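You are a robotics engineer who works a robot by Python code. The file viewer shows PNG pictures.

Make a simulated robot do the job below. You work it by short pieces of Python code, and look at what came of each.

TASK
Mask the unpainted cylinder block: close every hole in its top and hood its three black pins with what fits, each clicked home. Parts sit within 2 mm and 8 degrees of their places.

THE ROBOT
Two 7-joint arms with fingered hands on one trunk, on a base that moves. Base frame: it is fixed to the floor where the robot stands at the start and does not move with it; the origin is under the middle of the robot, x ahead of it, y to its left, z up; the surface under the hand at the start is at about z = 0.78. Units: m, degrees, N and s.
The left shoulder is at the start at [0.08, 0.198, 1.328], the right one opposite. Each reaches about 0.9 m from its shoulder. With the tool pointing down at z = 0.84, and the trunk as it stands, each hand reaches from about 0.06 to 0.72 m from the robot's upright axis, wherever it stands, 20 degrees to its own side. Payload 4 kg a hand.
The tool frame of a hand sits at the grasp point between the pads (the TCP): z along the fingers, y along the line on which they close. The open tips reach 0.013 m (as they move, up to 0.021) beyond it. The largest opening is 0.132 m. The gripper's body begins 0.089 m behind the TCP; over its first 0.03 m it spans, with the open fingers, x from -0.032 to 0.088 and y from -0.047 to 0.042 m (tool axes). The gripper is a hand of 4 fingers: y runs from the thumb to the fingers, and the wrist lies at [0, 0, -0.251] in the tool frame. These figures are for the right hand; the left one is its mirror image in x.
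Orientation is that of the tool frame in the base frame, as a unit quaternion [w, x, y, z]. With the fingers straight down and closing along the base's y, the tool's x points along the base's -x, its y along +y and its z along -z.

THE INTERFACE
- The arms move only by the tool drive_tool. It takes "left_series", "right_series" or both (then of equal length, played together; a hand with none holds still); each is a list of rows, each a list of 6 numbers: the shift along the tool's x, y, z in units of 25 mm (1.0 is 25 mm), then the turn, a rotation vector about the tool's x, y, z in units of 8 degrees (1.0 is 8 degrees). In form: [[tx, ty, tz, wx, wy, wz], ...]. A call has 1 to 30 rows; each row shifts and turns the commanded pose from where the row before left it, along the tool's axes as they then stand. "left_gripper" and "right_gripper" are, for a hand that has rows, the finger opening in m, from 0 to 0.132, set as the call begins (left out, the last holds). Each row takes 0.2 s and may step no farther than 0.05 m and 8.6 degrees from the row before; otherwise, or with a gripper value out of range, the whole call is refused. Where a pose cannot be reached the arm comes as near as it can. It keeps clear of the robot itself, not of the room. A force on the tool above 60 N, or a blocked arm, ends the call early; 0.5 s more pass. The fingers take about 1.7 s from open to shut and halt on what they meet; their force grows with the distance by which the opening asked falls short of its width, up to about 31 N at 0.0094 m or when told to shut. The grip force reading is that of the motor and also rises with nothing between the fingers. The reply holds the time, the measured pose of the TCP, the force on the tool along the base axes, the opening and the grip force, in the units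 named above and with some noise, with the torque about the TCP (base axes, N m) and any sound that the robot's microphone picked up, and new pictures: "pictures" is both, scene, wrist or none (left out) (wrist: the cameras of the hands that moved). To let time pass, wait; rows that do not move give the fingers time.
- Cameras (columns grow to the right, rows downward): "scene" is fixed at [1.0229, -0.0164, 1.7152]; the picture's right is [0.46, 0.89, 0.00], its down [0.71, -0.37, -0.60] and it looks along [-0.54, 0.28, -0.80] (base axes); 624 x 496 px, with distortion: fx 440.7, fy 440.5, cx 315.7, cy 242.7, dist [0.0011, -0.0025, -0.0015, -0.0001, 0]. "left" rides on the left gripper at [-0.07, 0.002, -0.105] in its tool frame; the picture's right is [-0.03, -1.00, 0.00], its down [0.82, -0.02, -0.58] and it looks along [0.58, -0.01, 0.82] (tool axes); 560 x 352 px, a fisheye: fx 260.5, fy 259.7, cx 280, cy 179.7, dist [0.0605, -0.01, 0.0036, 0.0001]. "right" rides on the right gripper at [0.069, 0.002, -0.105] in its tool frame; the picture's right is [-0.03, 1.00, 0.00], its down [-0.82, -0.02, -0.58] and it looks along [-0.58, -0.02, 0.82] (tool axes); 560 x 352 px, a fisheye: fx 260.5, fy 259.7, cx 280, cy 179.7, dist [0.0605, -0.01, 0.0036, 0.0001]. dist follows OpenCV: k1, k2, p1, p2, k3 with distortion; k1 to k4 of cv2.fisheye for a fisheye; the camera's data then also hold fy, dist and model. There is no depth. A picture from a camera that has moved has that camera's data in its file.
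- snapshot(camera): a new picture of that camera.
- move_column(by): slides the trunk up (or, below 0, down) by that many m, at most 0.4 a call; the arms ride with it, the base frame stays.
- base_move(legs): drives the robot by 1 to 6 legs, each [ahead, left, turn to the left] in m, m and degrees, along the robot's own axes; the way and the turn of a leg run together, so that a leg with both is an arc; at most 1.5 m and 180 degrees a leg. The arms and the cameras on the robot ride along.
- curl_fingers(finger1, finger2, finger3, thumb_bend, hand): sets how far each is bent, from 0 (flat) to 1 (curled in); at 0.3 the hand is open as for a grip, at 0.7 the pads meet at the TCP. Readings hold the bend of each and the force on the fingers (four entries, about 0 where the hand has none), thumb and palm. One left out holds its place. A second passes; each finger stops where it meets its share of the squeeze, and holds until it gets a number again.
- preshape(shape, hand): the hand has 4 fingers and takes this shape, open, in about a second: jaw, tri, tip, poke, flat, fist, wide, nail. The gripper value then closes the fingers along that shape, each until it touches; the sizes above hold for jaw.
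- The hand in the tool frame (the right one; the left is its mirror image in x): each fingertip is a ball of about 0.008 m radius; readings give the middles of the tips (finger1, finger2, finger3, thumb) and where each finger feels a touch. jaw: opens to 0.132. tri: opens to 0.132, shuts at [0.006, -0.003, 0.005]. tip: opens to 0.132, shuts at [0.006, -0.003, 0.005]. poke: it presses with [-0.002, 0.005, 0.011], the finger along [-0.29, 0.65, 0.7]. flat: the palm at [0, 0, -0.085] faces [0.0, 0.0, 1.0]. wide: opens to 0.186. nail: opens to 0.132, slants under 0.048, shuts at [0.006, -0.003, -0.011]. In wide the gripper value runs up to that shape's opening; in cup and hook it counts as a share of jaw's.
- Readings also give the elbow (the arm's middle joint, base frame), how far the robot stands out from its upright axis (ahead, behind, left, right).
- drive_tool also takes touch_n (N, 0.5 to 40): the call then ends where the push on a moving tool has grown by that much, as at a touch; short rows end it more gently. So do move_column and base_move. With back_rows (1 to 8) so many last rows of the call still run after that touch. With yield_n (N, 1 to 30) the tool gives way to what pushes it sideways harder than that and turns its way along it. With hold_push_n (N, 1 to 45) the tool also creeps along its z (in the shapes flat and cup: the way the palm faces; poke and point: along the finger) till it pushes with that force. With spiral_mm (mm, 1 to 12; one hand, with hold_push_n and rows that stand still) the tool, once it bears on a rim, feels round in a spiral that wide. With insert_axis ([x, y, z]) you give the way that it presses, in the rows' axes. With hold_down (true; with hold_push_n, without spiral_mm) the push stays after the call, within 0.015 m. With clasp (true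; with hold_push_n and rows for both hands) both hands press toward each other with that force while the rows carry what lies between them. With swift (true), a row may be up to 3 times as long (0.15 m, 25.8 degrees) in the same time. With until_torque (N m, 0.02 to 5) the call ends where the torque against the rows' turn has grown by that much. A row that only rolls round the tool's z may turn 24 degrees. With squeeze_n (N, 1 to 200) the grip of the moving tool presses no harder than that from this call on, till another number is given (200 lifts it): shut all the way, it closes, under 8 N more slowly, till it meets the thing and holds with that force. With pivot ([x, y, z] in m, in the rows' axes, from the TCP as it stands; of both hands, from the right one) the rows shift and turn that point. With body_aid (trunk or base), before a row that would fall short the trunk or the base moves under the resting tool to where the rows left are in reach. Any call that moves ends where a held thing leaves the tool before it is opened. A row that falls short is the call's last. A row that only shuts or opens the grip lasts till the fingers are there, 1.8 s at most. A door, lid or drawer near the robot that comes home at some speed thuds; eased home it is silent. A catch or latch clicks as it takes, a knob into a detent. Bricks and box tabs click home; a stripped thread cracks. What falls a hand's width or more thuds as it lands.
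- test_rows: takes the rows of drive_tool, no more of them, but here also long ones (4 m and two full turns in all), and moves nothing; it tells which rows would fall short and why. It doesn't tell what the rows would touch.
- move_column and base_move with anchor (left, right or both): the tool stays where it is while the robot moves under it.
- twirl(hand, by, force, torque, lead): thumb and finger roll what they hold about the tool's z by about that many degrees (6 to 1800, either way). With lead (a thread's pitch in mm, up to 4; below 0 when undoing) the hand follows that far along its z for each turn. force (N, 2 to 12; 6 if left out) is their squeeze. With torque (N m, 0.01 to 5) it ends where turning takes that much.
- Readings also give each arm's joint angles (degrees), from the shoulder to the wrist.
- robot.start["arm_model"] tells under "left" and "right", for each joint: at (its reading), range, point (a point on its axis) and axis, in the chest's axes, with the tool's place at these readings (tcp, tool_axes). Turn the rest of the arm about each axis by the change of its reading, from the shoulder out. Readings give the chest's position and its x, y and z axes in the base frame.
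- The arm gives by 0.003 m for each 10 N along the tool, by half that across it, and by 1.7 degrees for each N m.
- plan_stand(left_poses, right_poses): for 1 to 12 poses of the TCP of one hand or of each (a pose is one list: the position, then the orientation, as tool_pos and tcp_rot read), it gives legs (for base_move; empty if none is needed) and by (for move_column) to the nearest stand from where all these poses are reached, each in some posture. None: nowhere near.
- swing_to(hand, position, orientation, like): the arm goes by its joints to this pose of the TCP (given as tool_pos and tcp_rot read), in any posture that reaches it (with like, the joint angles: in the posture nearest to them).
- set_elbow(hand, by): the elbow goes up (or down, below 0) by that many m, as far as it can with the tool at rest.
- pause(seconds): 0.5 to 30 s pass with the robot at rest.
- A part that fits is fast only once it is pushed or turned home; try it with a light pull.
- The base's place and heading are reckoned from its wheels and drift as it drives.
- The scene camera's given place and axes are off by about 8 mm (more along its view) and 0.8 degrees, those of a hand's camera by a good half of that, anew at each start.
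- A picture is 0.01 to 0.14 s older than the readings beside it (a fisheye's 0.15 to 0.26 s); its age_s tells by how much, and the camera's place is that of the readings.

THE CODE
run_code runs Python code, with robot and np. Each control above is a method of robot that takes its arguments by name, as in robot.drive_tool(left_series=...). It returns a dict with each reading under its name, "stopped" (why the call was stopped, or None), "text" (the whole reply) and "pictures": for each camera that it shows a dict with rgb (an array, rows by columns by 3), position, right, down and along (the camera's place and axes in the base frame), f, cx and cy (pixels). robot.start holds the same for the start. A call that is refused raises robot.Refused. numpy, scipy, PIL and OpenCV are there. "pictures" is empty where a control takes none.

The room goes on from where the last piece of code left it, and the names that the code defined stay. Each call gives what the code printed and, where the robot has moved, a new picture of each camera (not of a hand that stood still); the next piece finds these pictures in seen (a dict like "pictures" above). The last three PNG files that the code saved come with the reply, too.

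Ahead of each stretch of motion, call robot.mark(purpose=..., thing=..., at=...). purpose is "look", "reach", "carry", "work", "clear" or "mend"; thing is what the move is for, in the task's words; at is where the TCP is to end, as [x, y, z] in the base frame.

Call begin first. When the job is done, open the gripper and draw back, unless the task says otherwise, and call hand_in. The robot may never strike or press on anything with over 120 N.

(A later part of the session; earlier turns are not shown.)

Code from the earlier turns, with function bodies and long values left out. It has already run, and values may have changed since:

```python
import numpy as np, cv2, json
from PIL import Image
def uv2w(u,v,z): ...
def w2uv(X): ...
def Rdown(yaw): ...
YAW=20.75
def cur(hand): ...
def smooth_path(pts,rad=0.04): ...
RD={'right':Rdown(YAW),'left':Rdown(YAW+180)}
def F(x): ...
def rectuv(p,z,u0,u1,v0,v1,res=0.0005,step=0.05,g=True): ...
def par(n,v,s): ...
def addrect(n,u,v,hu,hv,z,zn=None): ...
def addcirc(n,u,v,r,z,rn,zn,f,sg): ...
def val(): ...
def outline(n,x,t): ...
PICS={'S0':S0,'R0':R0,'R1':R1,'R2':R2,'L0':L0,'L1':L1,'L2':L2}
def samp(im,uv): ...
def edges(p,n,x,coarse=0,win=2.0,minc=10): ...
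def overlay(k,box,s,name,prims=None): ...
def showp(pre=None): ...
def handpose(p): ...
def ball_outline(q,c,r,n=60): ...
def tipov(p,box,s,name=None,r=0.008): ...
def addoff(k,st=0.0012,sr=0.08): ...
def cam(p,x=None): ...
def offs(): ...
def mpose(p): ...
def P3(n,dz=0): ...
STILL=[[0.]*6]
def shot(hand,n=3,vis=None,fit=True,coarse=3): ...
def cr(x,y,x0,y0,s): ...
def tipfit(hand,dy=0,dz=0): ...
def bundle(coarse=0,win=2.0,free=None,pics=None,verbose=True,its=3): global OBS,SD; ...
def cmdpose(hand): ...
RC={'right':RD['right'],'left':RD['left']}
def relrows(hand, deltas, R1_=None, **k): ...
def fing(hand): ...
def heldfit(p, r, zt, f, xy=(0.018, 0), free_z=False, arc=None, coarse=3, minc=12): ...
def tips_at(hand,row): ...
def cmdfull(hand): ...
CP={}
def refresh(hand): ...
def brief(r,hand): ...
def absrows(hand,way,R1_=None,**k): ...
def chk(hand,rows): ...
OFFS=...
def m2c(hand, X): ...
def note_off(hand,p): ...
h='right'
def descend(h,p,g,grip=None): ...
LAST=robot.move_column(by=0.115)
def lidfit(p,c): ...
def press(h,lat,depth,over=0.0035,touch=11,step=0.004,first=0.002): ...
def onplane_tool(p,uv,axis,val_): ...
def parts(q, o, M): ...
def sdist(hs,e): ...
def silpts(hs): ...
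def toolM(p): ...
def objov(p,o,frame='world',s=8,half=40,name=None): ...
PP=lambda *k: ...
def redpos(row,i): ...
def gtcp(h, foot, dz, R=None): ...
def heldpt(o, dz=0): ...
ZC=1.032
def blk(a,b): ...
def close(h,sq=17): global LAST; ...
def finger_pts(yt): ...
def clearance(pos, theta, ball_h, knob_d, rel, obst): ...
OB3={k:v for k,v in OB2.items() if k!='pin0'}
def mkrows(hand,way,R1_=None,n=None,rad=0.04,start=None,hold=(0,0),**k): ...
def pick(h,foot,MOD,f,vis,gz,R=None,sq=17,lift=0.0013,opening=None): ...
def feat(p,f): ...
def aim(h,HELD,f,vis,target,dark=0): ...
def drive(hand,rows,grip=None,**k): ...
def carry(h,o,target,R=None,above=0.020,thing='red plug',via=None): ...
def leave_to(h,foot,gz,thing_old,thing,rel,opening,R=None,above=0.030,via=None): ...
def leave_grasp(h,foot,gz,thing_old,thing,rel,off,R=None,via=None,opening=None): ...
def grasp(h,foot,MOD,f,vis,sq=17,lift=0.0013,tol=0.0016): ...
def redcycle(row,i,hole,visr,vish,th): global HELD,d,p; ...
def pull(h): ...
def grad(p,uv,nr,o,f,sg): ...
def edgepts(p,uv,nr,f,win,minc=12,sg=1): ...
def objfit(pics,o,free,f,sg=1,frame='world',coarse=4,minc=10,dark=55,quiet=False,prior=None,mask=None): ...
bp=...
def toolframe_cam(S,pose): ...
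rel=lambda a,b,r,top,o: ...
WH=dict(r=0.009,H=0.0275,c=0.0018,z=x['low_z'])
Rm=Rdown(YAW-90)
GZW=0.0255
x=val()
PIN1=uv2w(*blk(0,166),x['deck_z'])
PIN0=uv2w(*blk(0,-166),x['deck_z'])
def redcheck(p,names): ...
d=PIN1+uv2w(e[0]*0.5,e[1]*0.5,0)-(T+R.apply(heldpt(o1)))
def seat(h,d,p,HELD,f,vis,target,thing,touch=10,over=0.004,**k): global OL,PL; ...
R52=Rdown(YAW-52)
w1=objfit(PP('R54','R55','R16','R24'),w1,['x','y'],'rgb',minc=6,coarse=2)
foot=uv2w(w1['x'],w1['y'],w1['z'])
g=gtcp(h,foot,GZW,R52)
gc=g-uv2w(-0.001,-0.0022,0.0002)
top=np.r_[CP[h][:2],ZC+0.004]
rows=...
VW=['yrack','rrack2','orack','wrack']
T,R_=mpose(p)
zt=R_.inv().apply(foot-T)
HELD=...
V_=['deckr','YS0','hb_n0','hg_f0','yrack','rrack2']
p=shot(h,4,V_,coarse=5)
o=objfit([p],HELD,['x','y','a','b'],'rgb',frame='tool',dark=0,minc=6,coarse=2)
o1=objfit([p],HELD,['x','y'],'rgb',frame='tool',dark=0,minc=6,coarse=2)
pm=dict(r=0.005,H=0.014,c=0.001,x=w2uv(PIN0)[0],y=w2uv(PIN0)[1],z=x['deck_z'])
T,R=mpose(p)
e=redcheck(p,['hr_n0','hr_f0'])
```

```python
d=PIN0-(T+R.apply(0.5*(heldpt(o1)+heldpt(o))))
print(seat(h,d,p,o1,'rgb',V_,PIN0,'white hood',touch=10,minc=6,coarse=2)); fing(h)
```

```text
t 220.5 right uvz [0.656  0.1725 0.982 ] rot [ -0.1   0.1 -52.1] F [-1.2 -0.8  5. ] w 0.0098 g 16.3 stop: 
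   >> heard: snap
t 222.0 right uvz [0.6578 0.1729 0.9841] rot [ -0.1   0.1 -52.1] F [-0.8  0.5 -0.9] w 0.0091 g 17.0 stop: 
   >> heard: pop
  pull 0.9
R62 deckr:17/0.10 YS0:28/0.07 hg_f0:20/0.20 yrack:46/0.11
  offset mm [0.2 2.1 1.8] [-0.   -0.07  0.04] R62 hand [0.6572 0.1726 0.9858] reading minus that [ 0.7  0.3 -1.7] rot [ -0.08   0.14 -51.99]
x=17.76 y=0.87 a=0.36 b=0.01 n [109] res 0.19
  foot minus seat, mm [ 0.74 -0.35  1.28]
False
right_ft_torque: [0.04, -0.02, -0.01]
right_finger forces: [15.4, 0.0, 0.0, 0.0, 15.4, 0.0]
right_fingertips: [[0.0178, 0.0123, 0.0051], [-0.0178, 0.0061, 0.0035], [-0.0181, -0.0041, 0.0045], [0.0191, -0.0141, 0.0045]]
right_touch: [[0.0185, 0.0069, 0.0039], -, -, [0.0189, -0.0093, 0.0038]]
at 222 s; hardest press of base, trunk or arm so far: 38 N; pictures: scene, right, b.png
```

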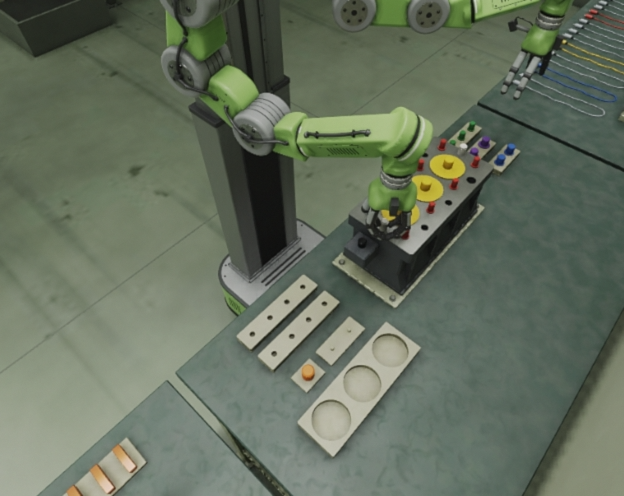

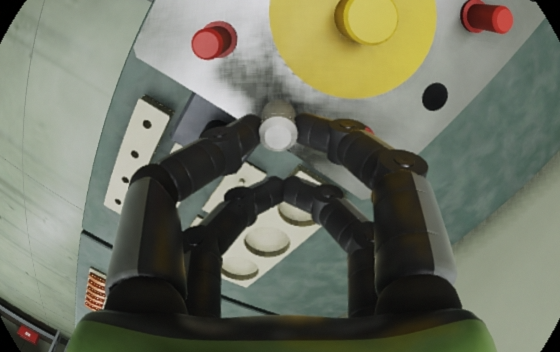

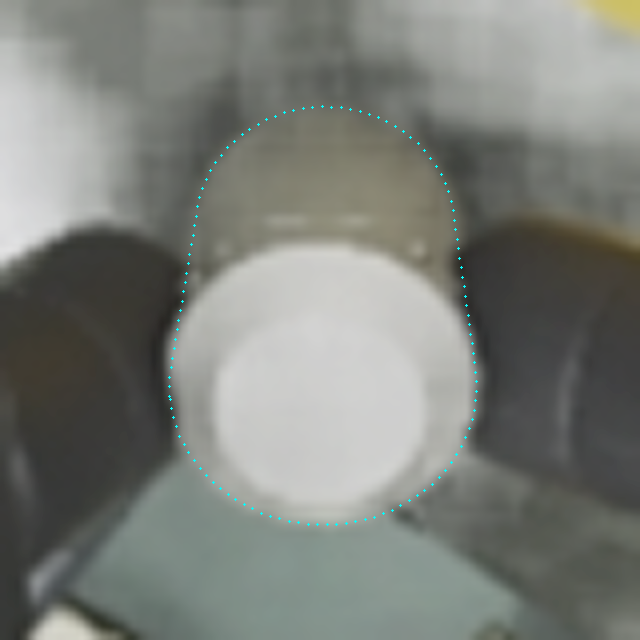

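```python
robot.mark(purpose="mend",thing="white hood",at=F(CP[h]+[0,0,0.017]))
drive(h,absrows(h,[CP[h]+[0,0,0.017]],n=3)+STILL*3)
p=shot(h,3,V_,coarse=4); note_off(h,p)
o=objfit([p],HELD,['x','y','a','b'],'rgb',frame='tool',dark=0,minc=6,coarse=2); o1=objfit([p],HELD,['x','y'],'rgb',frame='tool',dark=0,minc=6,coarse=2)
T,R=mpose(p); d=PIN0-(T+R.apply(0.5*(heldpt(o1)+heldpt(o)))); print(w2uv(d)*1000)
assert np.hypot(d[0],d[1])<0.002
def press(h,lat,depth,over=0.0035,touch=11,step=0.004,first=0.002):
    n0=1 if np.hypot(lat[0],lat[1])<0.002 else 2
    rows=absrows(h,[CP[h]+np.array([lat[0],lat[1],-first])],n=n0)
    rest=depth+over-first; n=int(np.ceil(rest/step))
    rows+=[F(np.r_[RC[h].inv().apply([0,0,-rest/n])/0.025,0,0,0])]*n+STILL*3
    r=drive(h,rows,touch_n=touch); return 'snap' in r['text'] or 'click' in r['text']
def pull(h):
    f=np.array(LAST[h+'_ft_force']); d=np.array([f[0]*0.00008,f[1]*0.00008,0.0012+0.00042*max(f[2],0)])
    r=drive(h,absrows(h,[CP[h]+d],n=2)+STILL*3); assert 'pop' not in r['text']; return -r[h+'_ft_force'][2]
robot.mark(purpose="mend",thing="white hood",at=F(T+d))
ok=press(h,d,-d[2],over=0.0045,touch=12); print(ok)
```

```text
t 223.3 right uvz [0.6559 0.1721 1.0025] rot [ -0.1   0.1 -52.1] F [0.5 0.5 0.3] w 0.0091 g 17.2 stop: 
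R63 deckr:20/0.15 YS0:26/0.09 hg_f0:20/0.18 yrack:37/0.08
  offset mm [ 0.2 -0.4  0.3] [ 0.   -0.05  0.08] R63 hand [0.6572 0.1715 1.0021] reading minus that [-1.3  0.6  0.4] rot [ -0.09   0.09 -52.05]
  model-cmd mm [ 0.9 -1.8  0.8]
x=17.73 y=0.89 a=0.33 b=0.03 n [114] res 0.14
x=17.73 y=0.92 n [114] res 0.17
[ -0.8373   1.4793 -17.6038]
t 225.5 right uvz [0.6561 0.1732 0.9824] rot [ -0.    0.1 -52.1] F [-1.  -1.1  4. ] w 0.0092 g 17.0 stop: 
   >> heard: snap
True
at 226 s; hardest press of base, trunk or arm so far: 38 N; pictures: scene
```

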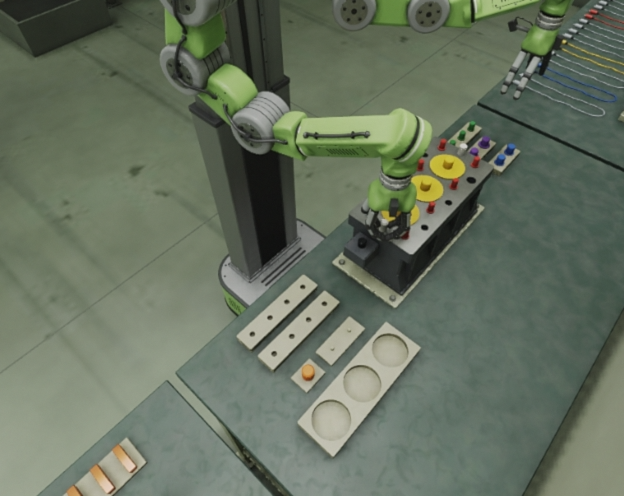

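```python
robot.mark(purpose="work",thing="white hood",at=F(LAST['right_tool_pos']))
print(w2uv(CP[h])); print('pull',pull(h)); print(w2uv(CP[h]))
p=shot(h,3,V_,coarse=4); o=objfit([p],HELD,['x','y','a','b'],'rgb',frame='tool',dark=0,minc=6,coarse=2); T,R=mpose(p); print(w2uv(T+R.apply(heldpt(o))-PIN0)*1000)
```

```text
[0.6555 0.1747 0.9792]
t 226.6 right uvz [0.6559 0.1734 0.9828] rot [ -0.1  -0.  -52.1] F [-0.1 -2.6  0. ] w 0.0091 g 17.2 stop: 
pull -0.0
[0.6554 0.1746 0.982 ]
R64 deckr:17/0.14 YS0:28/0.10 hg_f0:20/0.24 yrack:47/0.13
  offset mm [ 0.3 -0.  -0.1] [0.02 0.   0.03] R64 hand [0.6564 0.1726 0.9828] reading minus that [-0.5  0.7  0. ] rot [ -0.05   0.04 -52.02]
x=17.37 y=0.91 a=0.02 b=0.26 n [101] res 0.21
[ 0.3788 -0.6547 -1.7475]
at 227 s; hardest press of base, trunk or arm so far: 38 N; pictures: scene
```

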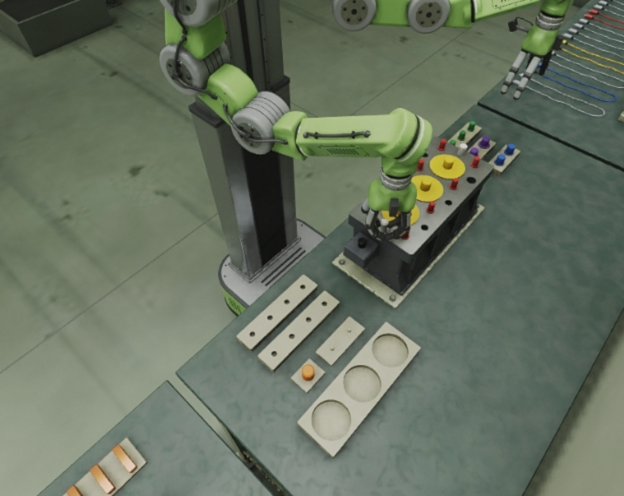

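```python
drive(h,absrows(h,[CP[h]+uv2w(0,-0.0003,0.0014)],n=1)+STILL*3)
p=shot(h,3,V_,coarse=4); o=objfit([p],HELD,['x','y','a','b'],'rgb',frame='tool',dark=0,minc=6,coarse=2); T,R=mpose(p); print(w2uv(T+R.apply(heldpt(o))-PIN0)*1000)
```

```text
t 227.5 right uvz [0.6561 0.1735 0.9828] rot [ -0.1  -0.  -52.1] F [ 1.6  0.5 -3.9] w 0.0092 g 17.0 stop: 
R65 deckr:17/0.15 YS0:28/0.09 hg_f0:20/0.30 yrack:47/0.10
  offset mm [-0.   0.5  0.1] [-0.01 -0.04  0.03] R65 hand [0.6564 0.1723 0.9831] reading minus that [-0.2  1.1 -0.3] rot [ -0.09   0.03 -52.03]
x=17.71 y=0.61 a=0.28 b=1.01 n [98] res 0.18
[ 0.48   -0.7826 -1.4613]
at 228 s; hardest press of base, trunk or arm so far: 38 N; pictures: scene
```

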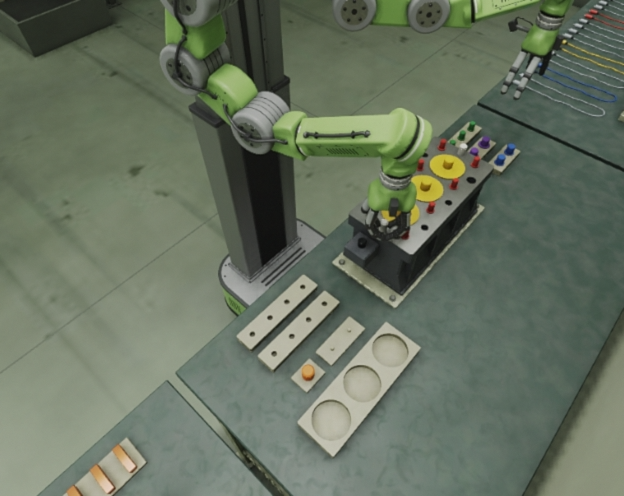

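```python
print([(r_,clearance((0,-166),-52,19,18,r_,OB3)) for r_ in(29,36,40)])
ORG=dict(r=0.0137,H=0.029,c=0.003,z=x['low_z'])
orr=objfit(PP('R0','R16','R17','R32','R35','R53'),dict(ORG,x=0.6986,y=-0.1236),['x','y','r','H','c'],'rgb',minc=8)
ORG.update(r=orr['r'],H=orr['H'],c=orr['c'])
rel_=0.039 if clearance((0,-166),-52,19,18,39,OB3)[0]>2.5 else None
print(rel_)
```

```text
[(29, (np.float64(6.6), 'rf0')), (36, (np.float64(5.2), 'rf0')), (40, (np.float64(4.5), 'rf0'))]
x=698.91 y=-123.80 r=13.40 H=28.11 c=1.60 n [54, 56, 58, 85, 64, 29] res 0.25
0.039
at 228 s; hardest press of base, trunk or arm so far: 38 N; pictures: none, as the robot has not moved
```

```python
GZO=0.0235
foot=uv2w(orr['x'],orr['y'],orr['z']); g=gtcp(h,foot,GZO,Rm); gc=g-uv2w(-0.0005,-0.0022,0.0006)
top=np.r_[CP[h][:2],ZC]
rows=absrows(h,[top,uv2w(0.69,0.03,ZC-0.01),gc+[0,0,0.085],gc],Rm,rad=0.035,v0=0.012,v1=0.004,acc=0.007,hold=(2,4))+STILL*2
chk(h,rows)
robot.mark(purpose="clear",thing="white hood",at=F(top)); drive(h,STILL,0.039)
robot.mark(purpose="reach",thing="orange hood",at=F(g)); drive(h,rows); fing(h); print(LAST['right_joint angles'])
VO=['yrack','rrack2','rrack1','orack','wrack']
p=shot(h,3,VO,coarse=4); note_off(h,p)
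o=objfit([p],orr,['x','y'],'rgb',minc=6); objov(p,o,name='a.png',half=48)
T,R_=mpose(p); print(R_.inv().apply(uv2w(o['x'],o['y'],o['z'])-T)*1000,R_.inv().apply(foot-T)*1000)
```

```text
t 229.0 right uvz [0.6552 0.1743 0.984 ] rot [ -0.1   0.1 -52.1] F [-0.1  0.4  0. ] w 0.039 g 0.0 stop: 
t 233.3 right uvz [ 0.7001 -0.1408  0.8103] rot [ -0.1  -0.1 -90. ] F [0.2 0.  0.3] w 0.0389 g 0.0 stop: 
right_ft_torque: [-0.03, 0.0, -0.01]
right_finger forces: [0.0, 0.0, 0.0, 0.1, 0.0, 0.0]
right_fingertips: [[0.0177, 0.0272, 0.0052], [-0.0184, 0.0273, 0.0051], [-0.0183, -0.0274, 0.0052], [0.0184, -0.0273, 0.0049]]
[28.1, 18.5, 16.6, 49.4, 148.4, 101.5, 120.1]
R66 yrack:17/0.11 rrack2:23/0.06 rrack1:32/0.11 orack:65/0.35 wrack:12/0.37
  offset mm [-0.6 -2.1 -0.9] [-0.07  0.03  0.05] R66 hand [ 0.7005 -0.1424  0.8106] reading minus that [-0.4  1.6 -0.3] rot [ -0.09  -0.29 -89.88]
  model-cmd mm [ 1.1 -2.4  0.6]
x=698.26 y=-123.03 n [169] res 0.28
[19.4673 -2.2262 23.4478] [18.6964 -1.5834 23.4518]
at 233 s; hardest press of base, trunk or arm so far: 38 N; pictures: scene, right, a.png
```

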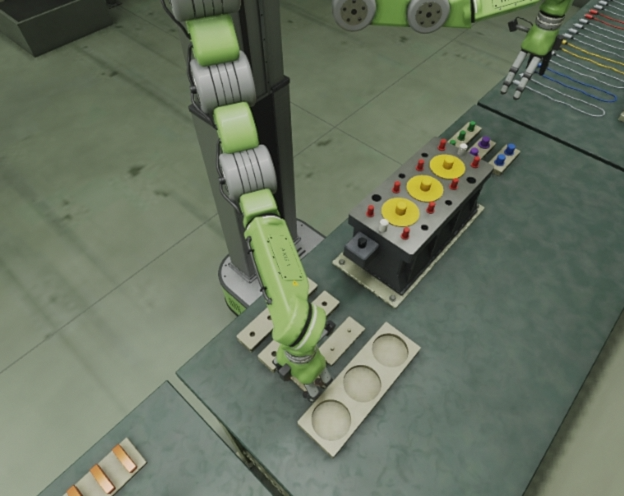

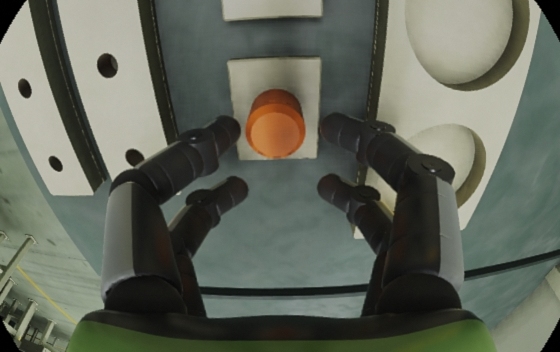

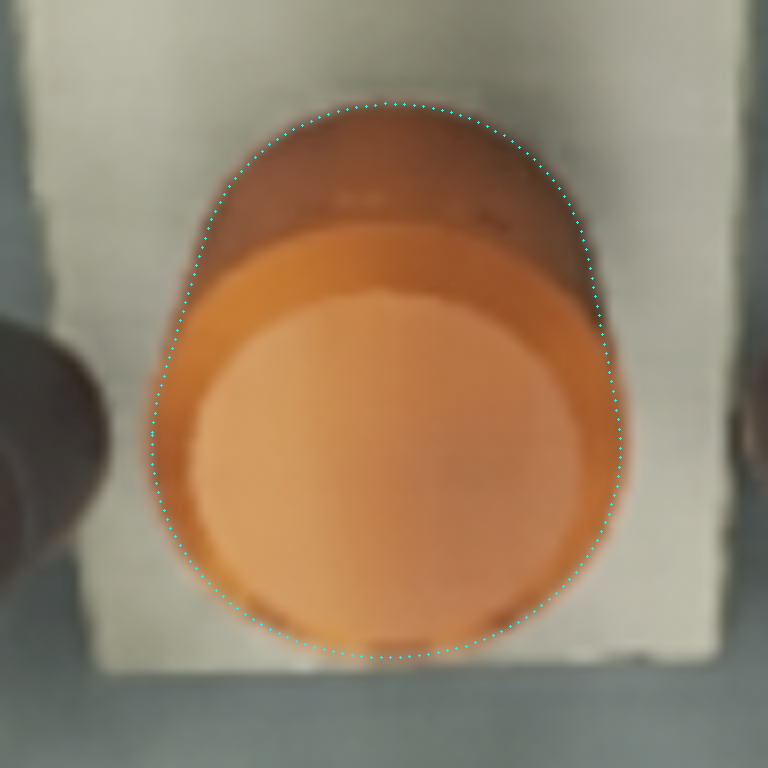

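```python
oo=objfit([p]+PP('R32','R16','R53'),dict(orr,c=0.0028,r=0.014,H=0.029),['x','y','r','H'],'rgb',minc=6,coarse=0); ORG.update(r=oo['r'],H=oo['H'],c=0.0028)
o=objfit([p],dict(ORG,x=oo['x'],y=oo['y']),['x','y'],'rgb',minc=6); foot=uv2w(o['x'],o['y'],o['z'])
close(h,17)
p=shot(h,3,VO,coarse=3); T,R_=mpose(p); zt=R_.inv().apply(foot-T); print(zt*1000)
HELD=objfit([p],dict(ORG,x=zt[0],y=-zt[1],z=-zt[2]+0.0015,piv=zt[2]-0.005),['x','y'],'rgb',frame='tool',dark=0,minc=6,coarse=2)
bp=objfit(PP('R16','R17','R52','R53','R34','R35'),dict(bp),['x','y','z','r','H'],'lum',-1,minc=8,dark=45,coarse=2)
BP=uv2w(bp['x'],bp['y'],bp['z'])
seatp=BP-Rm.apply(heldpt(HELD)); hov=seatp+[0,0,0.030]-uv2w(0.0003,-0.0015,0.0008)
rows=absrows(h,[CP[h]+[0,0,0.07],uv2w(0.66,0.02,1.0),hov+[0,0,0.018],hov],Rm,rad=0.035,v0=0.008,v1=0.005,acc=0.009)+STILL*3
chk(h,rows); robot.mark(purpose="carry",thing="orange hood",at=F(seatp)); drive(h,rows); print(LAST['right_joint angles']); fing(h)
V_=['deckr','YS0','yrack','rrack1','rrack2','wrack']
p=shot(h,4,V_,coarse=5); note_off(h,p)
o=objfit([p],HELD,['x','y','a','b'],'rgb',frame='tool',dark=0,minc=6,coarse=2); o1=objfit([p],HELD,['x','y'],'rgb',frame='tool',dark=0,minc=6,coarse=2)
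Image.fromarray(np.hstack([objov(p,o1,'tool',half=44,s=7),objov(p,bp,half=44,s=7)])).save('a.png'); overlay(p,(0,0,560,352),2,'b.png',V_+['boss'])
T,R=mpose(p); print(w2uv(BP-(T+R.apply(heldpt(o1))))*1000,w2uv(BP-(T+R.apply(heldpt(o))))*1000)
```

```text
x=698.32 y=-123.21 r=13.68 H=28.85 n [172, 84, 57, 26] res 0.22
x=698.30 y=-123.15 n [172] res 0.15
t 235.2 right uvz [ 0.7    -0.1407  0.8102] rot [ -0.1  -0.1 -90. ] F [-0.   0.5 -0.5] w 0.0148 g 17.1 stop: 
  fingers [10.2, 0.1, 0.0, 0.0, 10.8, 0.0] [0.0175, 0.0163, 0.0048] [0.019, -0.0209, 0.0046]
R67 yrack:20/0.06 rrack2:24/0.05 rrack1:32/0.12 orack:48/0.38 wrack:13/0.13
  offset mm [-0.1 -1.1 -0.5] [-0.05  0.01  0.06] R67 hand [ 0.7008 -0.1414  0.8108] reading minus that [-0.7  0.7 -0.6] rot [ -0.08  -0.26 -89.87]
[18.3992 -2.4389 23.6949]
x=18.90 y=1.47 n [162] res 0.21
x=624.50 y=140.42 z=929.76 r=9.87 H=16.76 n [85, 84, 84, 91, 36, 34] res 0.14
t 239.0 right uvz [0.6254 0.1242 0.9827] rot [ -0.1  -0.1 -90. ] F [ 0.7 -0.4 -0.2] w 0.0149 g 17.2 stop: 
[-6.1, -21.2, 55.2, 83.9, 106.4, 163.0, 112.3]
right_ft_torque: [-0.02, -0.01, 0.01]
right_finger forces: [16.2, 0.0, 0.0, 0.0, 15.9, 0.1]
right_fingertips: [[0.0175, 0.0163, 0.0048], [-0.0178, 0.0047, 0.0053], [-0.0183, -0.0042, 0.0044], [0.0199, -0.0187, 0.0053]]
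right_touch: [[0.0185, 0.0119, 0.0037], -, -, [0.0187, -0.0149, 0.004]]
R68 deckr:10/0.09 yrack:26/0.12 rrack1:34/0.13 rrack2:43/0.17 wrack:30/0.15
  offset mm [ 1.8 -1.   0.3] [-0.11 -0.03  0.11] R68 hand [0.6268 0.1229 0.9827] reading minus that [-1.5  1.3  0. ] rot [ -0.02  -0.35 -89.87]
  model-cmd mm [ 1.2 -0.1  1.5]
x=18.76 y=0.81 a=1.07 b=0.67 n [163] res 0.10
x=18.66 y=1.00 n [158] res 0.20
[ -1.3271  -1.0488 -30.6394] [ -1.1652  -0.9354 -30.6442]
at 239 s; hardest press of base, trunk or arm so far: 38 N; pictures: scene, right, a.png, b.png
```

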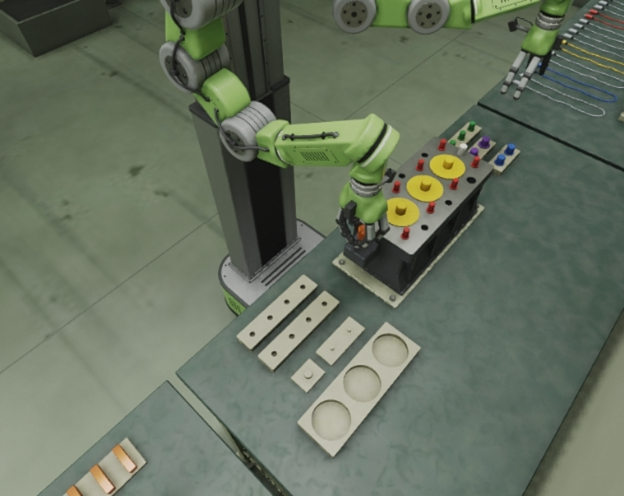

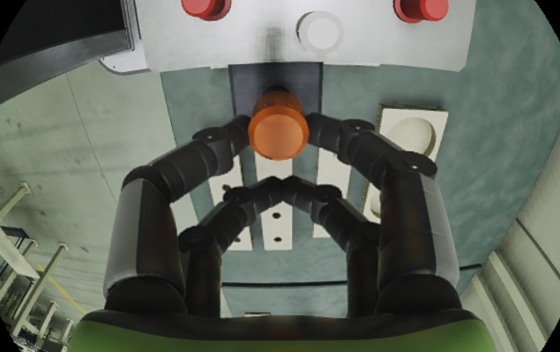

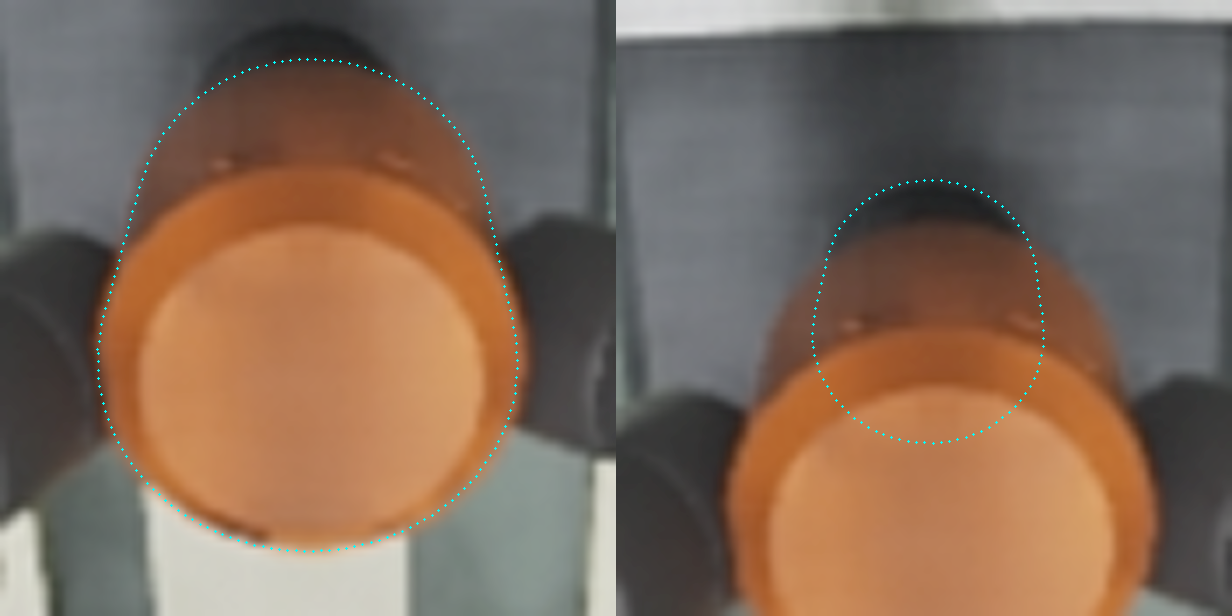

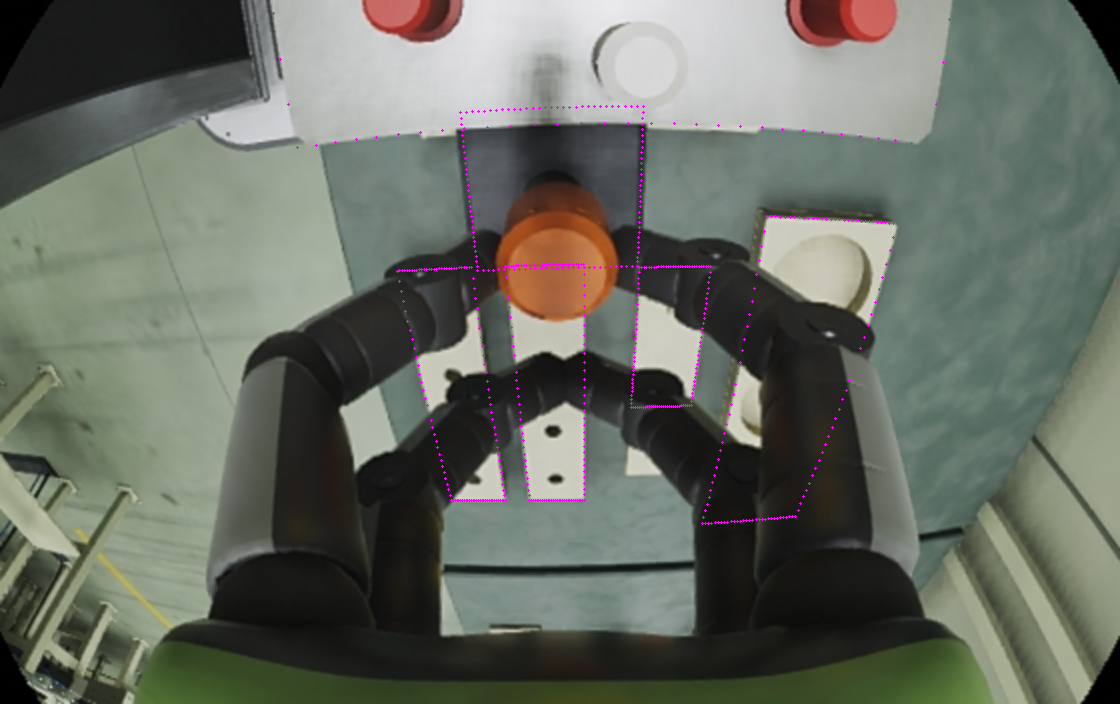

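```python
d=BP-(T+R.apply(0.5*(heldpt(o1)+heldpt(o))))
robot.mark(purpose="work",thing="orange hood",at=F(T+d))
ok=press(h,d,-d[2],over=0.0045,touch=11,first=0.004); print(ok); fing(h)
def pull(h):
    f=np.array(LAST[h+'_ft_force']); d=np.array([f[0]*0.00008,f[1]*0.00008,0.0019+0.00042*max(f[2],0)])
    r=drive(h,absrows(h,[CP[h]+d],n=2)+STILL*3); assert 'pop' not in r['text']; return -r[h+'_ft_force'][2]
if ok and not LAST['stopped']: print('pull',pull(h))
p=shot(h,3,V_,coarse=4); o=objfit([p],HELD,['x','y','a','b'],'rgb',frame='tool',dark=0,minc=6,coarse=2); T,R=mpose(p); print(w2uv(T+R.apply(heldpt(o))-BP)*1000)
```

```text
t 241.5 right uvz [0.625  0.1233 0.9521] rot [  0.1   0.  -90. ] F [-2.  -0.3  7.1] w 0.0151 g 16.8 stop: 
   >> heard: snap
True
right_ft_torque: [0.1, 0.07, 0.05]
right_finger forces: [16.8, 0.1, 0.0, 0.0, 18.7, 0.0]
right_fingertips: [[0.0182, 0.0167, 0.0041], [-0.0178, 0.0047, 0.0053], [-0.0183, -0.0042, 0.0044], [0.0199, -0.0187, 0.0053]]
right_touch: [[0.0187, 0.0121, 0.0042], -, -, [0.0186, -0.0139, 0.0035]]
t 243.0 right uvz [0.6249 0.121  0.9528] rot [ -0.1  -0.3 -89.9] F [ 0.2  0.9 -1.3] w 0.015 g 17.0 stop: 
pull 1.3
R69 deckr:14/0.12 yrack:27/0.09 rrack1:34/0.09 rrack2:47/0.19 wrack:24/0.11
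  offset mm [ 0.3 -0.8 -0. ] [-0.07 -0.    0.1 ] R69 hand [0.6257 0.1215 0.9517] reading minus that [-0.8 -0.4  1.1] rot [ -0.1   -0.32 -89.88]
x=18.36 y=0.92 a=0.63 b=-1.40 n [153] res 0.19
[ 0.0662 -0.2338 -0.3275]
at 243 s; hardest press of base, trunk or arm so far: 38 N; pictures: scene, right
```

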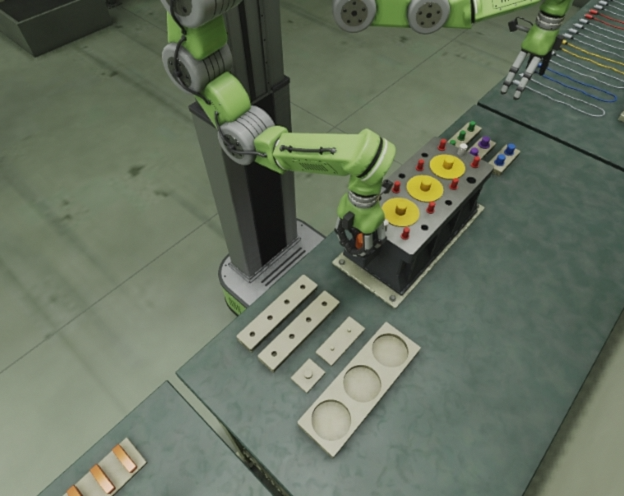

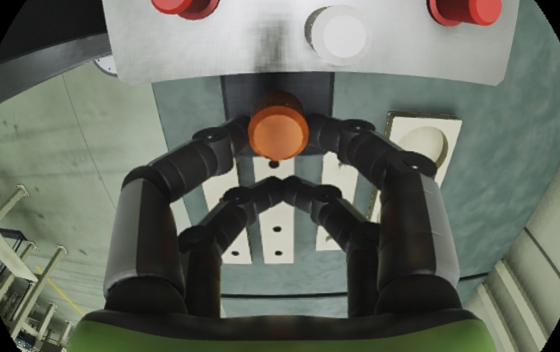

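```python
x=val(); print(x['brack_z'],x['grack_z'],x['prack_z'],x['brack_u'],x['brack_v'],x['grack_u'],x['grack_v'])
BL=dict(r=0.0115,H=0.024,c=0.0015,rf=0.015,hf=0.002,z=x['brack_z'])
blues=[objfit(PP('L2','L4','R7','R22','R23'),dict(BL,x=x['brack_u'],y=x['brack_v']+s*0.031),['x','y','r','H','rf'],'rgb',minc=8) for s in(-1,1)]
GR=dict(r=0.0085,H=0.0255,c=0.001,rf=0.0115,hf=0.002,z=x['grack_z'])
greens=[objfit(PP('L1','L0') if i<2 else PP('L1','S0'),dict(GR,x=x['grack_u'],y=x['grack_v']+(i-1.5)*0.0605),['x','y','r','H','rf'],'rgb',minc=8,dark=20) for i in range(4)]
pu=objfit(PP('L2','L4','R7'),dict(r=0.012,H=0.024,c=0.0015,rf=0.0175,hf=0.002,z=x['prack_z'],x=x['prack_u'],y=x['prack_v']-0.035),['x','y','r','H','rf'],'rgb',minc=8)
k57=PICS['R57']['key']; bundle(free=['hb_f2_r','hg_n2_r'],pics=[k57],verbose=False); showp(['hb_f2_r','hb_n0_r','hg_n2_r','hg_n1_r','hg_f0_r','hr_r','B_r','Y_r'])
Image.fromarray(np.hstack([objov(PICS[k],o_,s=6,half=26) for k,o_ in (('L4',blues[0]),('R22',blues[1]),('L1',greens[0]),('L4',pu))])).save('a.png')
```

```text
0.7987706212952002 0.7989145510147133 0.7990227597795673 0.6915557260047167 0.7774549548239067 0.5457735348655739 0.738829766648556
x=691.38 y=746.30 r=11.72 H=25.87 rf=14.57 n [70, 86, 59, 63, 68] res 0.09
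x=691.52 y=808.68 r=11.60 H=26.64 rf=14.65 n [71, 87, 55, 62, 65] res 0.10
x=545.74 y=648.50 r=9.10 H=27.77 rf=11.47 n [48, 42] res 0.10
x=545.65 y=708.79 r=9.22 H=26.29 rf=11.21 n [38, 40] res 0.14
x=546.21 y=768.63 r=9.72 H=25.86 rf=11.45 n [50, 13] res 0.12
x=546.26 y=828.62 r=9.46 H=26.14 rf=11.26 n [57, 14] res 0.10
x=615.97 y=718.37 r=11.98 H=25.61 rf=18.37 n [84, 106, 73] res 0.08
Y_r 43.17±0.00; B_r 39.93±0.00; hr_r 6.37±0.00; hg_n1_r 8.82±0.00; hg_n2_r 8.81±0.17; hg_f0_r 8.76±0.00; hb_n0_r 11.94±0.00; hb_f2_r 12.11±0.12
at 243 s; hardest press of base, trunk or arm so far: 38 N; pictures: a.png
```

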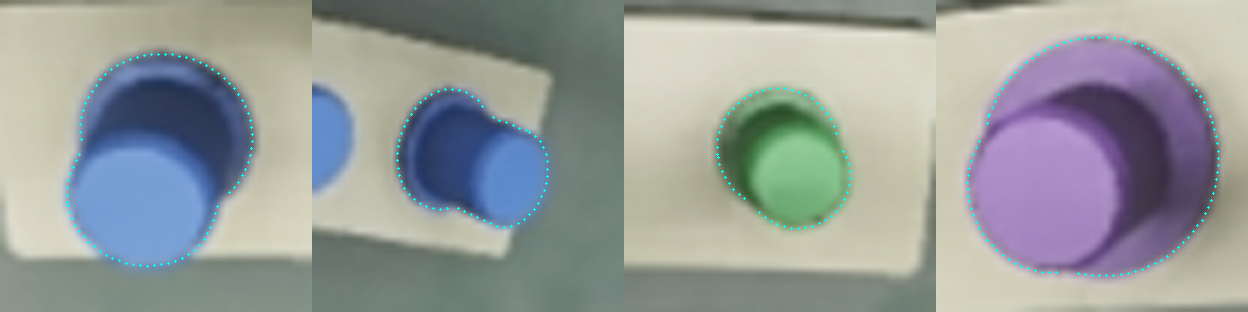

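```python
BL=dict(r=0.0117,H=0.026,c=0.0015,rf=0.0147,hf=0.002,z=x['brack_z']); GR=dict(r=0.0092,H=0.026,c=0.0012,rf=0.0114,hf=0.002,z=x['grack_z'])
print('blue',clearance((0,0),0,16,24,34,{'n':(0,62,12,26)}),'green',clearance((0,0),0,16,18.5,29,{'n':(0,60,9.5,26),'p':(70,10,12,26),'pf':(70,10,18.5,2)}))
BLP=[uv2w(b['x'],b['y'],BL['z']) for b in blues]; GRP=[uv2w(x['grack_u']+(i-1.5)*0.0002,x['grack_v']+(i-1.5)*0.060,GR['z']) for i in range(4)]
GZL=0.0215; gl=gtcp('left',BLP[0],GZL)
robot.mark(purpose="reach",thing="blue plug",at=F(gl))
LAST=robot.preshape(shape='tip',hand='left')
robot.mark(purpose="clear",thing="orange hood",at=F(uv2w(0.68,-0.10,0.99)))
drive('right',STILL,0.040)
CP['left'],RC['left']=cmdfull('left')
hov=gl+[0,0,0.035]-uv2w(0.0018,0.001,0.001)
rr=absrows('right',[CP['right']+[0,0,0.05],uv2w(0.68,-0.10,0.99)],n=12,rad=0.03,v0=0.012,v1=0.008)+STILL*2
ll=absrows('left',[hov+[0,0,0.05],hov],RD['left'],n=12,rad=0.04,v0=0.012,v1=0.005,acc=0.006)+STILL*2
chk('right',rr); chk('left',ll)
robot.mark(purpose="reach",thing="blue plug",at=F(gl))
LAST=robot.drive_tool(left_series=ll,right_series=rr,left_gripper=0.035); brief(LAST,'right'); brief(LAST,'left')
h='left'
for hh in('right','left'): CP[hh],RC[hh]=cmdfull(hh)
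fing(h); print(LAST['left_joint angles'])
p=shot(h,4,['brack','prack'],coarse=5); note_off(h,p)
o=objfit([p],dict(BL,x=blues[0]['x'],y=blues[0]['y']),['x','y'],'rgb',minc=8); tipov(p,(160,40,410,240),4,'a.png')
```

```text
blue (np.float64(3.5), 'n') green (np.float64(5.1), 'n')
t 245.3 right uvz [0.6242 0.1216 0.9532] rot [ -0.1  -0.3 -89.9] F [0.1 0.2 0.2] w 0.0399 g 0.1 stop: 
left cmd [0.6485 0.8004 1.0367] [-0.032  0.191 -0.06 ] [1.0001 1.0001 0.9999]
t 248.7 right uvz [ 0.6813 -0.1007  0.9898] rot [ -0.1  -0.3 -89.9] F [-0.6  0.3  0.5] w 0.0399 g 0.0 stop: 
t 248.7 left uvz [0.7078 0.7463 0.8538] rot [-0.2  0.2 -0. ] F [-0.3 -1.  -0.3] w 0.0336 g 0.1 stop: 
right cmd [ 0.6805 -0.1007  0.9911] [ -0.003   0.003 -89.955] [1.0002 1.     0.9999]
left cmd [0.7085 0.7455 0.8543] [ 0.037  0.002 -0.003] [1.0001 0.9998 0.9998]
left_ft_torque: [0.05, 0.05, -0.02]
left_finger forces: [0.0, 0.1, 0.0, 0.0, 0.1, 0.1]
left_fingertips: [[-0.0187, 0.0251, 0.0057], [0.0181, 0.0251, 0.0047], [0.0178, -0.0252, 0.005], [-0.0185, -0.0247, 0.0046]]
[31.8, 16.6, 34.1, 35.8, 147.0, 104.6, 25.5]
L70 brack:60/0.09 prack:32/0.11
  offset mm [-1.2 -0.9 -0.7] [-0.02  0.02 -0.01] L70 hand [0.7084 0.7456 0.8554] reading minus that [-0.6  0.8 -1.6] rot [-0.11  0.08 -0.03]
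  model-cmd mm [-0.1  0.1  1. ]
x=691.32 y=746.33 n [123] res 0.10
at 249 s; hardest press of base, trunk or arm so far: 38 N; pictures: scene, right, left, a.png
```

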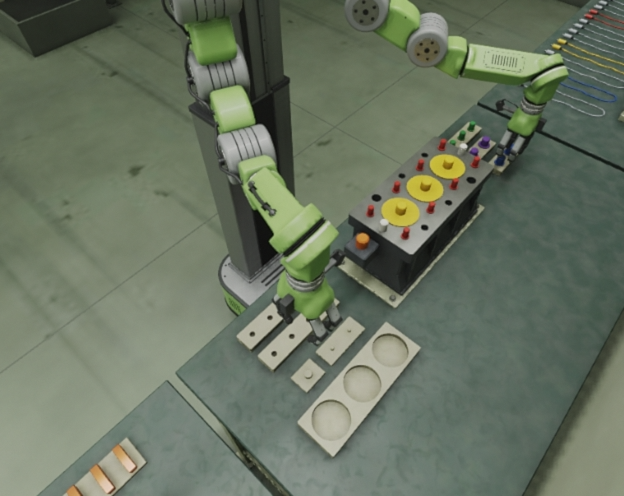

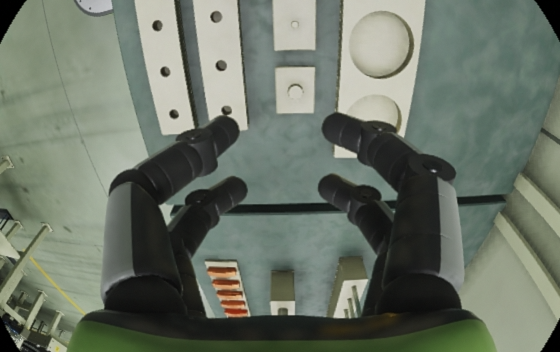

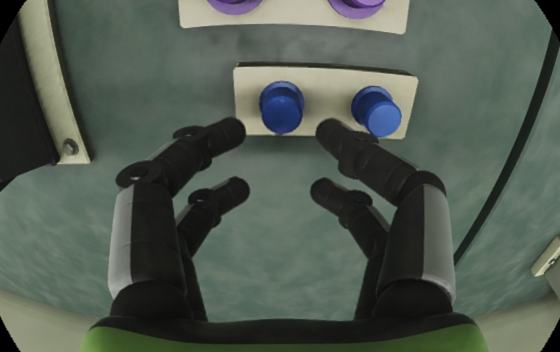

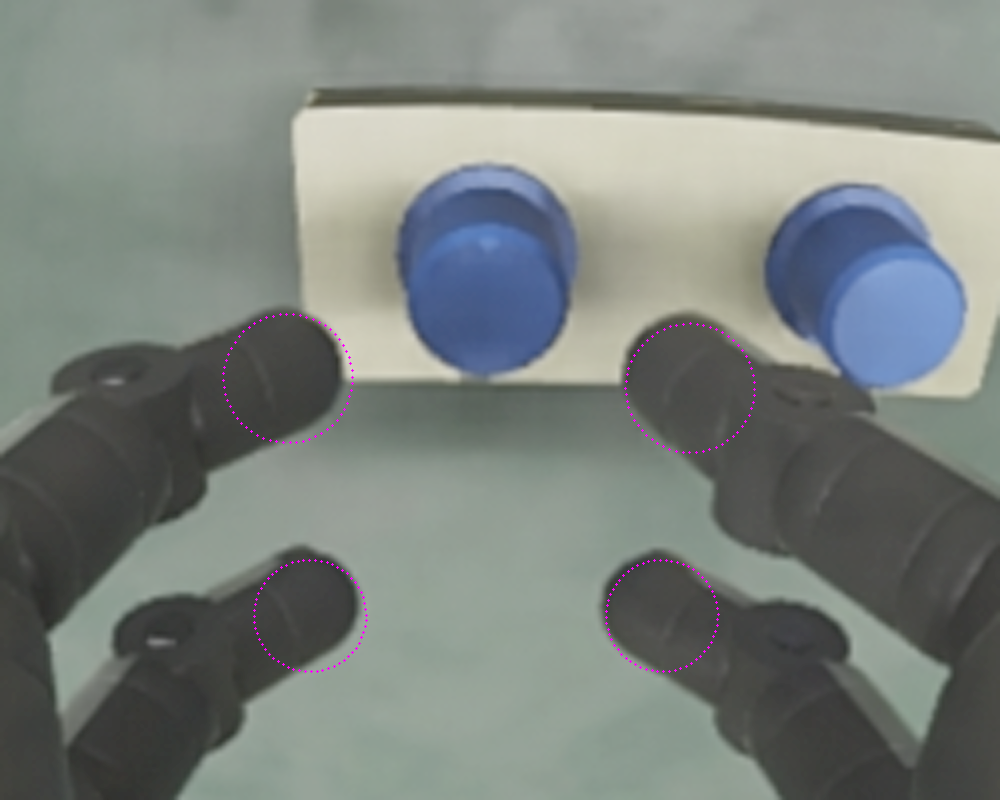

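```python
GX=0.0189; LOFF=uv2w(-0.0002,0.0,0.0008)
gl=gtcp(h,BLP[0],GZL); gc=gl-LOFF
drive(h,absrows(h,[np.r_[gc[:2],CP[h][2]-0.012],gc],rad=0.005,v0=0.010,v1=0.004,acc=0.004)+STILL*2)
def grasp(h,foot,MOD,f,vis,sq=17,lift=0.0013,tol=0.0016,**k):
    assert abs(LAST[h+'_ft_force'][2])<3
    p=shot(h,3,vis,coarse=5); note_off(h,p); f_=w2uv(foot)
    o=objfit([p],dict(MOD,x=f_[0],y=f_[1],z=f_[2]),['x','y'],f,**k); f2=uv2w(o['x'],o['y'],o['z'])
    T,R_=mpose(p); zt=R_.inv().apply(f2-T); print('  part minus model',np.round(w2uv(f2-foot)*1000,1),'in tool',np.round(zt*1000,1))
    assert abs(abs(zt[0])-GX)<tol and abs(zt[1])<0.003 and o['_res']<0.5
    close(h,sq)
    p=shot(h,3,vis,coarse=3); note_off(h,p); T,R_=mpose(p); zt=R_.inv().apply(f2-T); print('  foot by rack',np.round(zt*1000,1))
    return objfit([p],dict(MOD,x=zt[0],y=-zt[1],z=-zt[2]+lift,piv=zt[2]-0.005),['x','y'],f,frame='tool',dark=0,**k)
HELD=grasp(h,BLP[0],BL,'rgb',['brack','prack'],minc=8,coarse=2); fing(h)
objov(PICS[list(PICS)[-1]],HELD,'tool',half=48,name='a.png')
```

```text
t 250.2 left uvz [0.7113 0.7448 0.8198] rot [-0.2  0.2 -0. ] F [ 0.8 -0.2  0.2] w 0.0336 g 0.0 stop: 
L71 brack:51/0.16 prack:30/0.15
  offset mm [-1.6 -0.9 -1.4] [-0.02  0.02  0.01] L71 hand [0.7106 0.7453 0.8199] reading minus that [ 0.7 -0.5 -0.1] rot [-0.11  0.16 -0.04]
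  model-cmd mm [ 0.1 -1.   0.5]
x=691.32 y=746.23 n [98] res 0.13
  part minus model [-0.1 -0.1  0. ] in tool [-19.2  -1.   21.2]
t 252.1 left uvz [0.7113 0.7451 0.8197] rot [-0.2  0.2 -0. ] F [-0.1  0.7  0.1] w 0.0135 g 8.5 stop: 
  fingers [6.7, 0.0, 0.0, 0.0, 7.3, 0.0] [-0.0182, 0.017, 0.0047] [-0.0182, -0.0173, 0.0051]
L72 brack:50/0.13 prack:30/0.15
  offset mm [-1.7 -0.9 -1.1] [-0.02  0.02  0.01] L72 hand [0.7106 0.7456 0.8201] reading minus that [ 0.7 -0.5 -0.4] rot [-0.07  0.14 -0.07]
  model-cmd mm [ 0.2 -0.7  0.6]
  foot by rack [-19.3  -0.6  21.4]
x=-19.83 y=-0.16 n [124] res 0.15
left_ft_torque: [-0.02, -0.01, -0.02]
left_finger forces: [6.7, 0.0, 0.0, 0.0, 7.3, 0.0]
left_fingertips: [[-0.0182, 0.017, 0.0047], [0.0183, 0.0051, 0.0039], [0.0177, -0.0064, 0.0035], [-0.0182, -0.0173, 0.0051]]
left_touch: [[-0.02, 0.0121, 0.0049], -, -, [-0.0193, -0.0108, 0.0047]]
at 252 s; hardest press of base, trunk or arm so far: 38 N; pictures: scene, left, a.png
```

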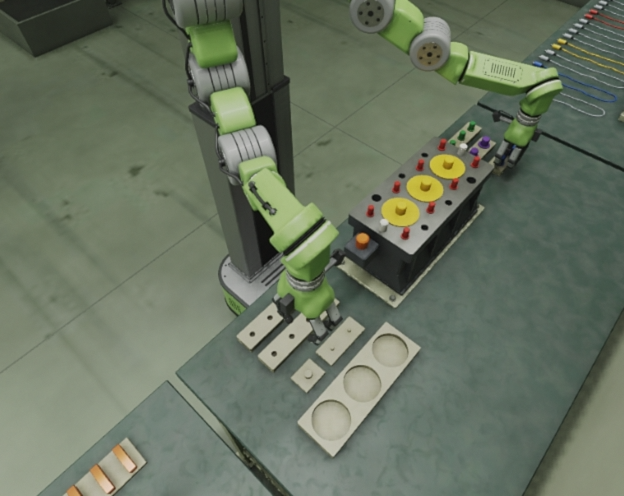

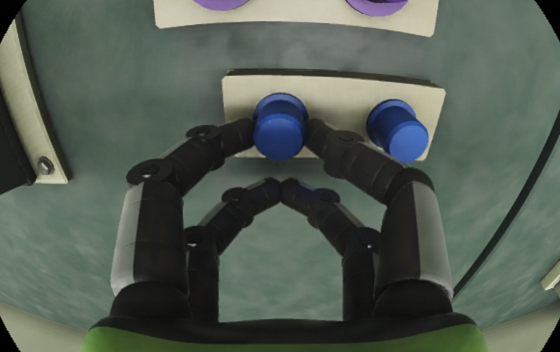

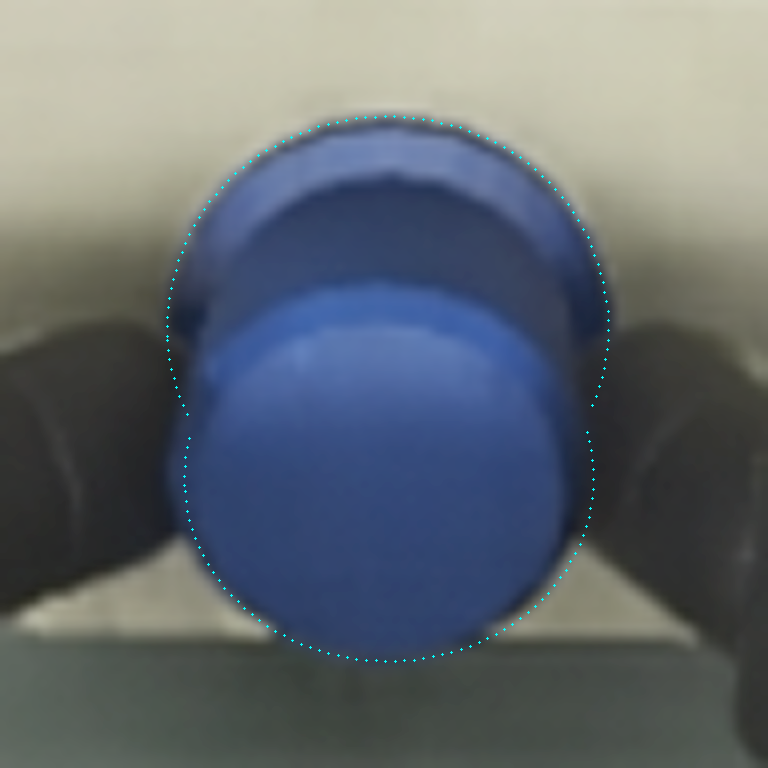

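```python
OFFS['left']=[o_ for o_ in OFFS['left']]
carry(h,HELD,P3('hb_f2'),thing='blue plug',above=0.021); print(LAST['left_joint angles']); fing(h)
V_=['deckr','YS2','YS1','hg_f1','brack','prack']
def aim(h,HELD,f,vis,target,**k):
    p=shot(h,3,vis,coarse=5); note_off(h,p)
    o=objfit([p],HELD,['x','y','a','b'],f,frame='tool',dark=0,**k); o1=objfit([p],HELD,['x','y'],f,frame='tool',dark=0,**k)
    T,R=mpose(p); tilt=np.degrees(np.hypot(o['a'],o['b']))
    tip=heldpt(o,-0.004)-[0,0,0.004]; pt_=tip if tilt>2.5 else 0.5*(tip+heldpt(o1))
    d=target-(T+R.apply(pt_)); print('  to go, mm',np.round(w2uv(d)*1000,2),'tilt %.1f'%tilt)
    objov(p,o,'tool',s=7,half=46,name='a.png')
    return d,tilt,o,p
d,tilt,o,p=aim(h,HELD,'rgb',V_,P3('hb_f2'),minc=8,coarse=2); overlay(p,(0,0,560,250),2.5,'b.png',V_+['hb_f2']); redcheck(p,['hr_f2','hr_f3'])
```

```text
t 256.5 left uvz [0.7332 0.4528 0.9997] rot [ 0.1  0.1 -0. ] F [-0.   0.5 -0.8] w 0.0122 g 16.8 stop: 
[-3.4, -2.3, 61.6, 52.0, 122.6, 144.5, 36.2]
left_ft_torque: [0.03, 0.02, -0.02]
left_finger forces: [15.0, 0.1, 0.1, 0.1, 15.0, 0.1]
left_fingertips: [[-0.018, 0.0172, 0.0051], [0.0183, 0.0051, 0.0039], [0.0179, -0.0056, 0.0043], [-0.0182, -0.016, 0.0053]]
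left_touch: [[-0.0194, 0.0115, 0.0042], -, -, [-0.0192, -0.0111, 0.005]]
L73 deckr:21/0.22 YS2:21/0.18 YS1:24/0.05 hg_f1:20/0.11 brack:64/0.06 prack:30/0.07
  offset mm [-0.5 -2.9 -1. ] [-0.02  0.02 -0.04] L73 hand [0.7342 0.4511 1.0006] reading minus that [-1.   1.7 -0.9] rot [ 0.08 -0.05 -0.1 ]
  model-cmd mm [ 0.7 -1.9  0.4]
x=-20.21 y=-0.80 a=1.12 b=-0.75 n [134] res 0.20
x=-20.17 y=-0.66 n [123] res 0.21
  to go, mm [ -0.39   1.73 -20.64] tilt 1.4
hr_f2 [ 0.27 -0.18] [98] 0.19
hr_f3 [0.35 0.15] [98] 0.13
at 257 s; hardest press of base, trunk or arm so far: 38 N; pictures: scene, left, a.png, b.png
```

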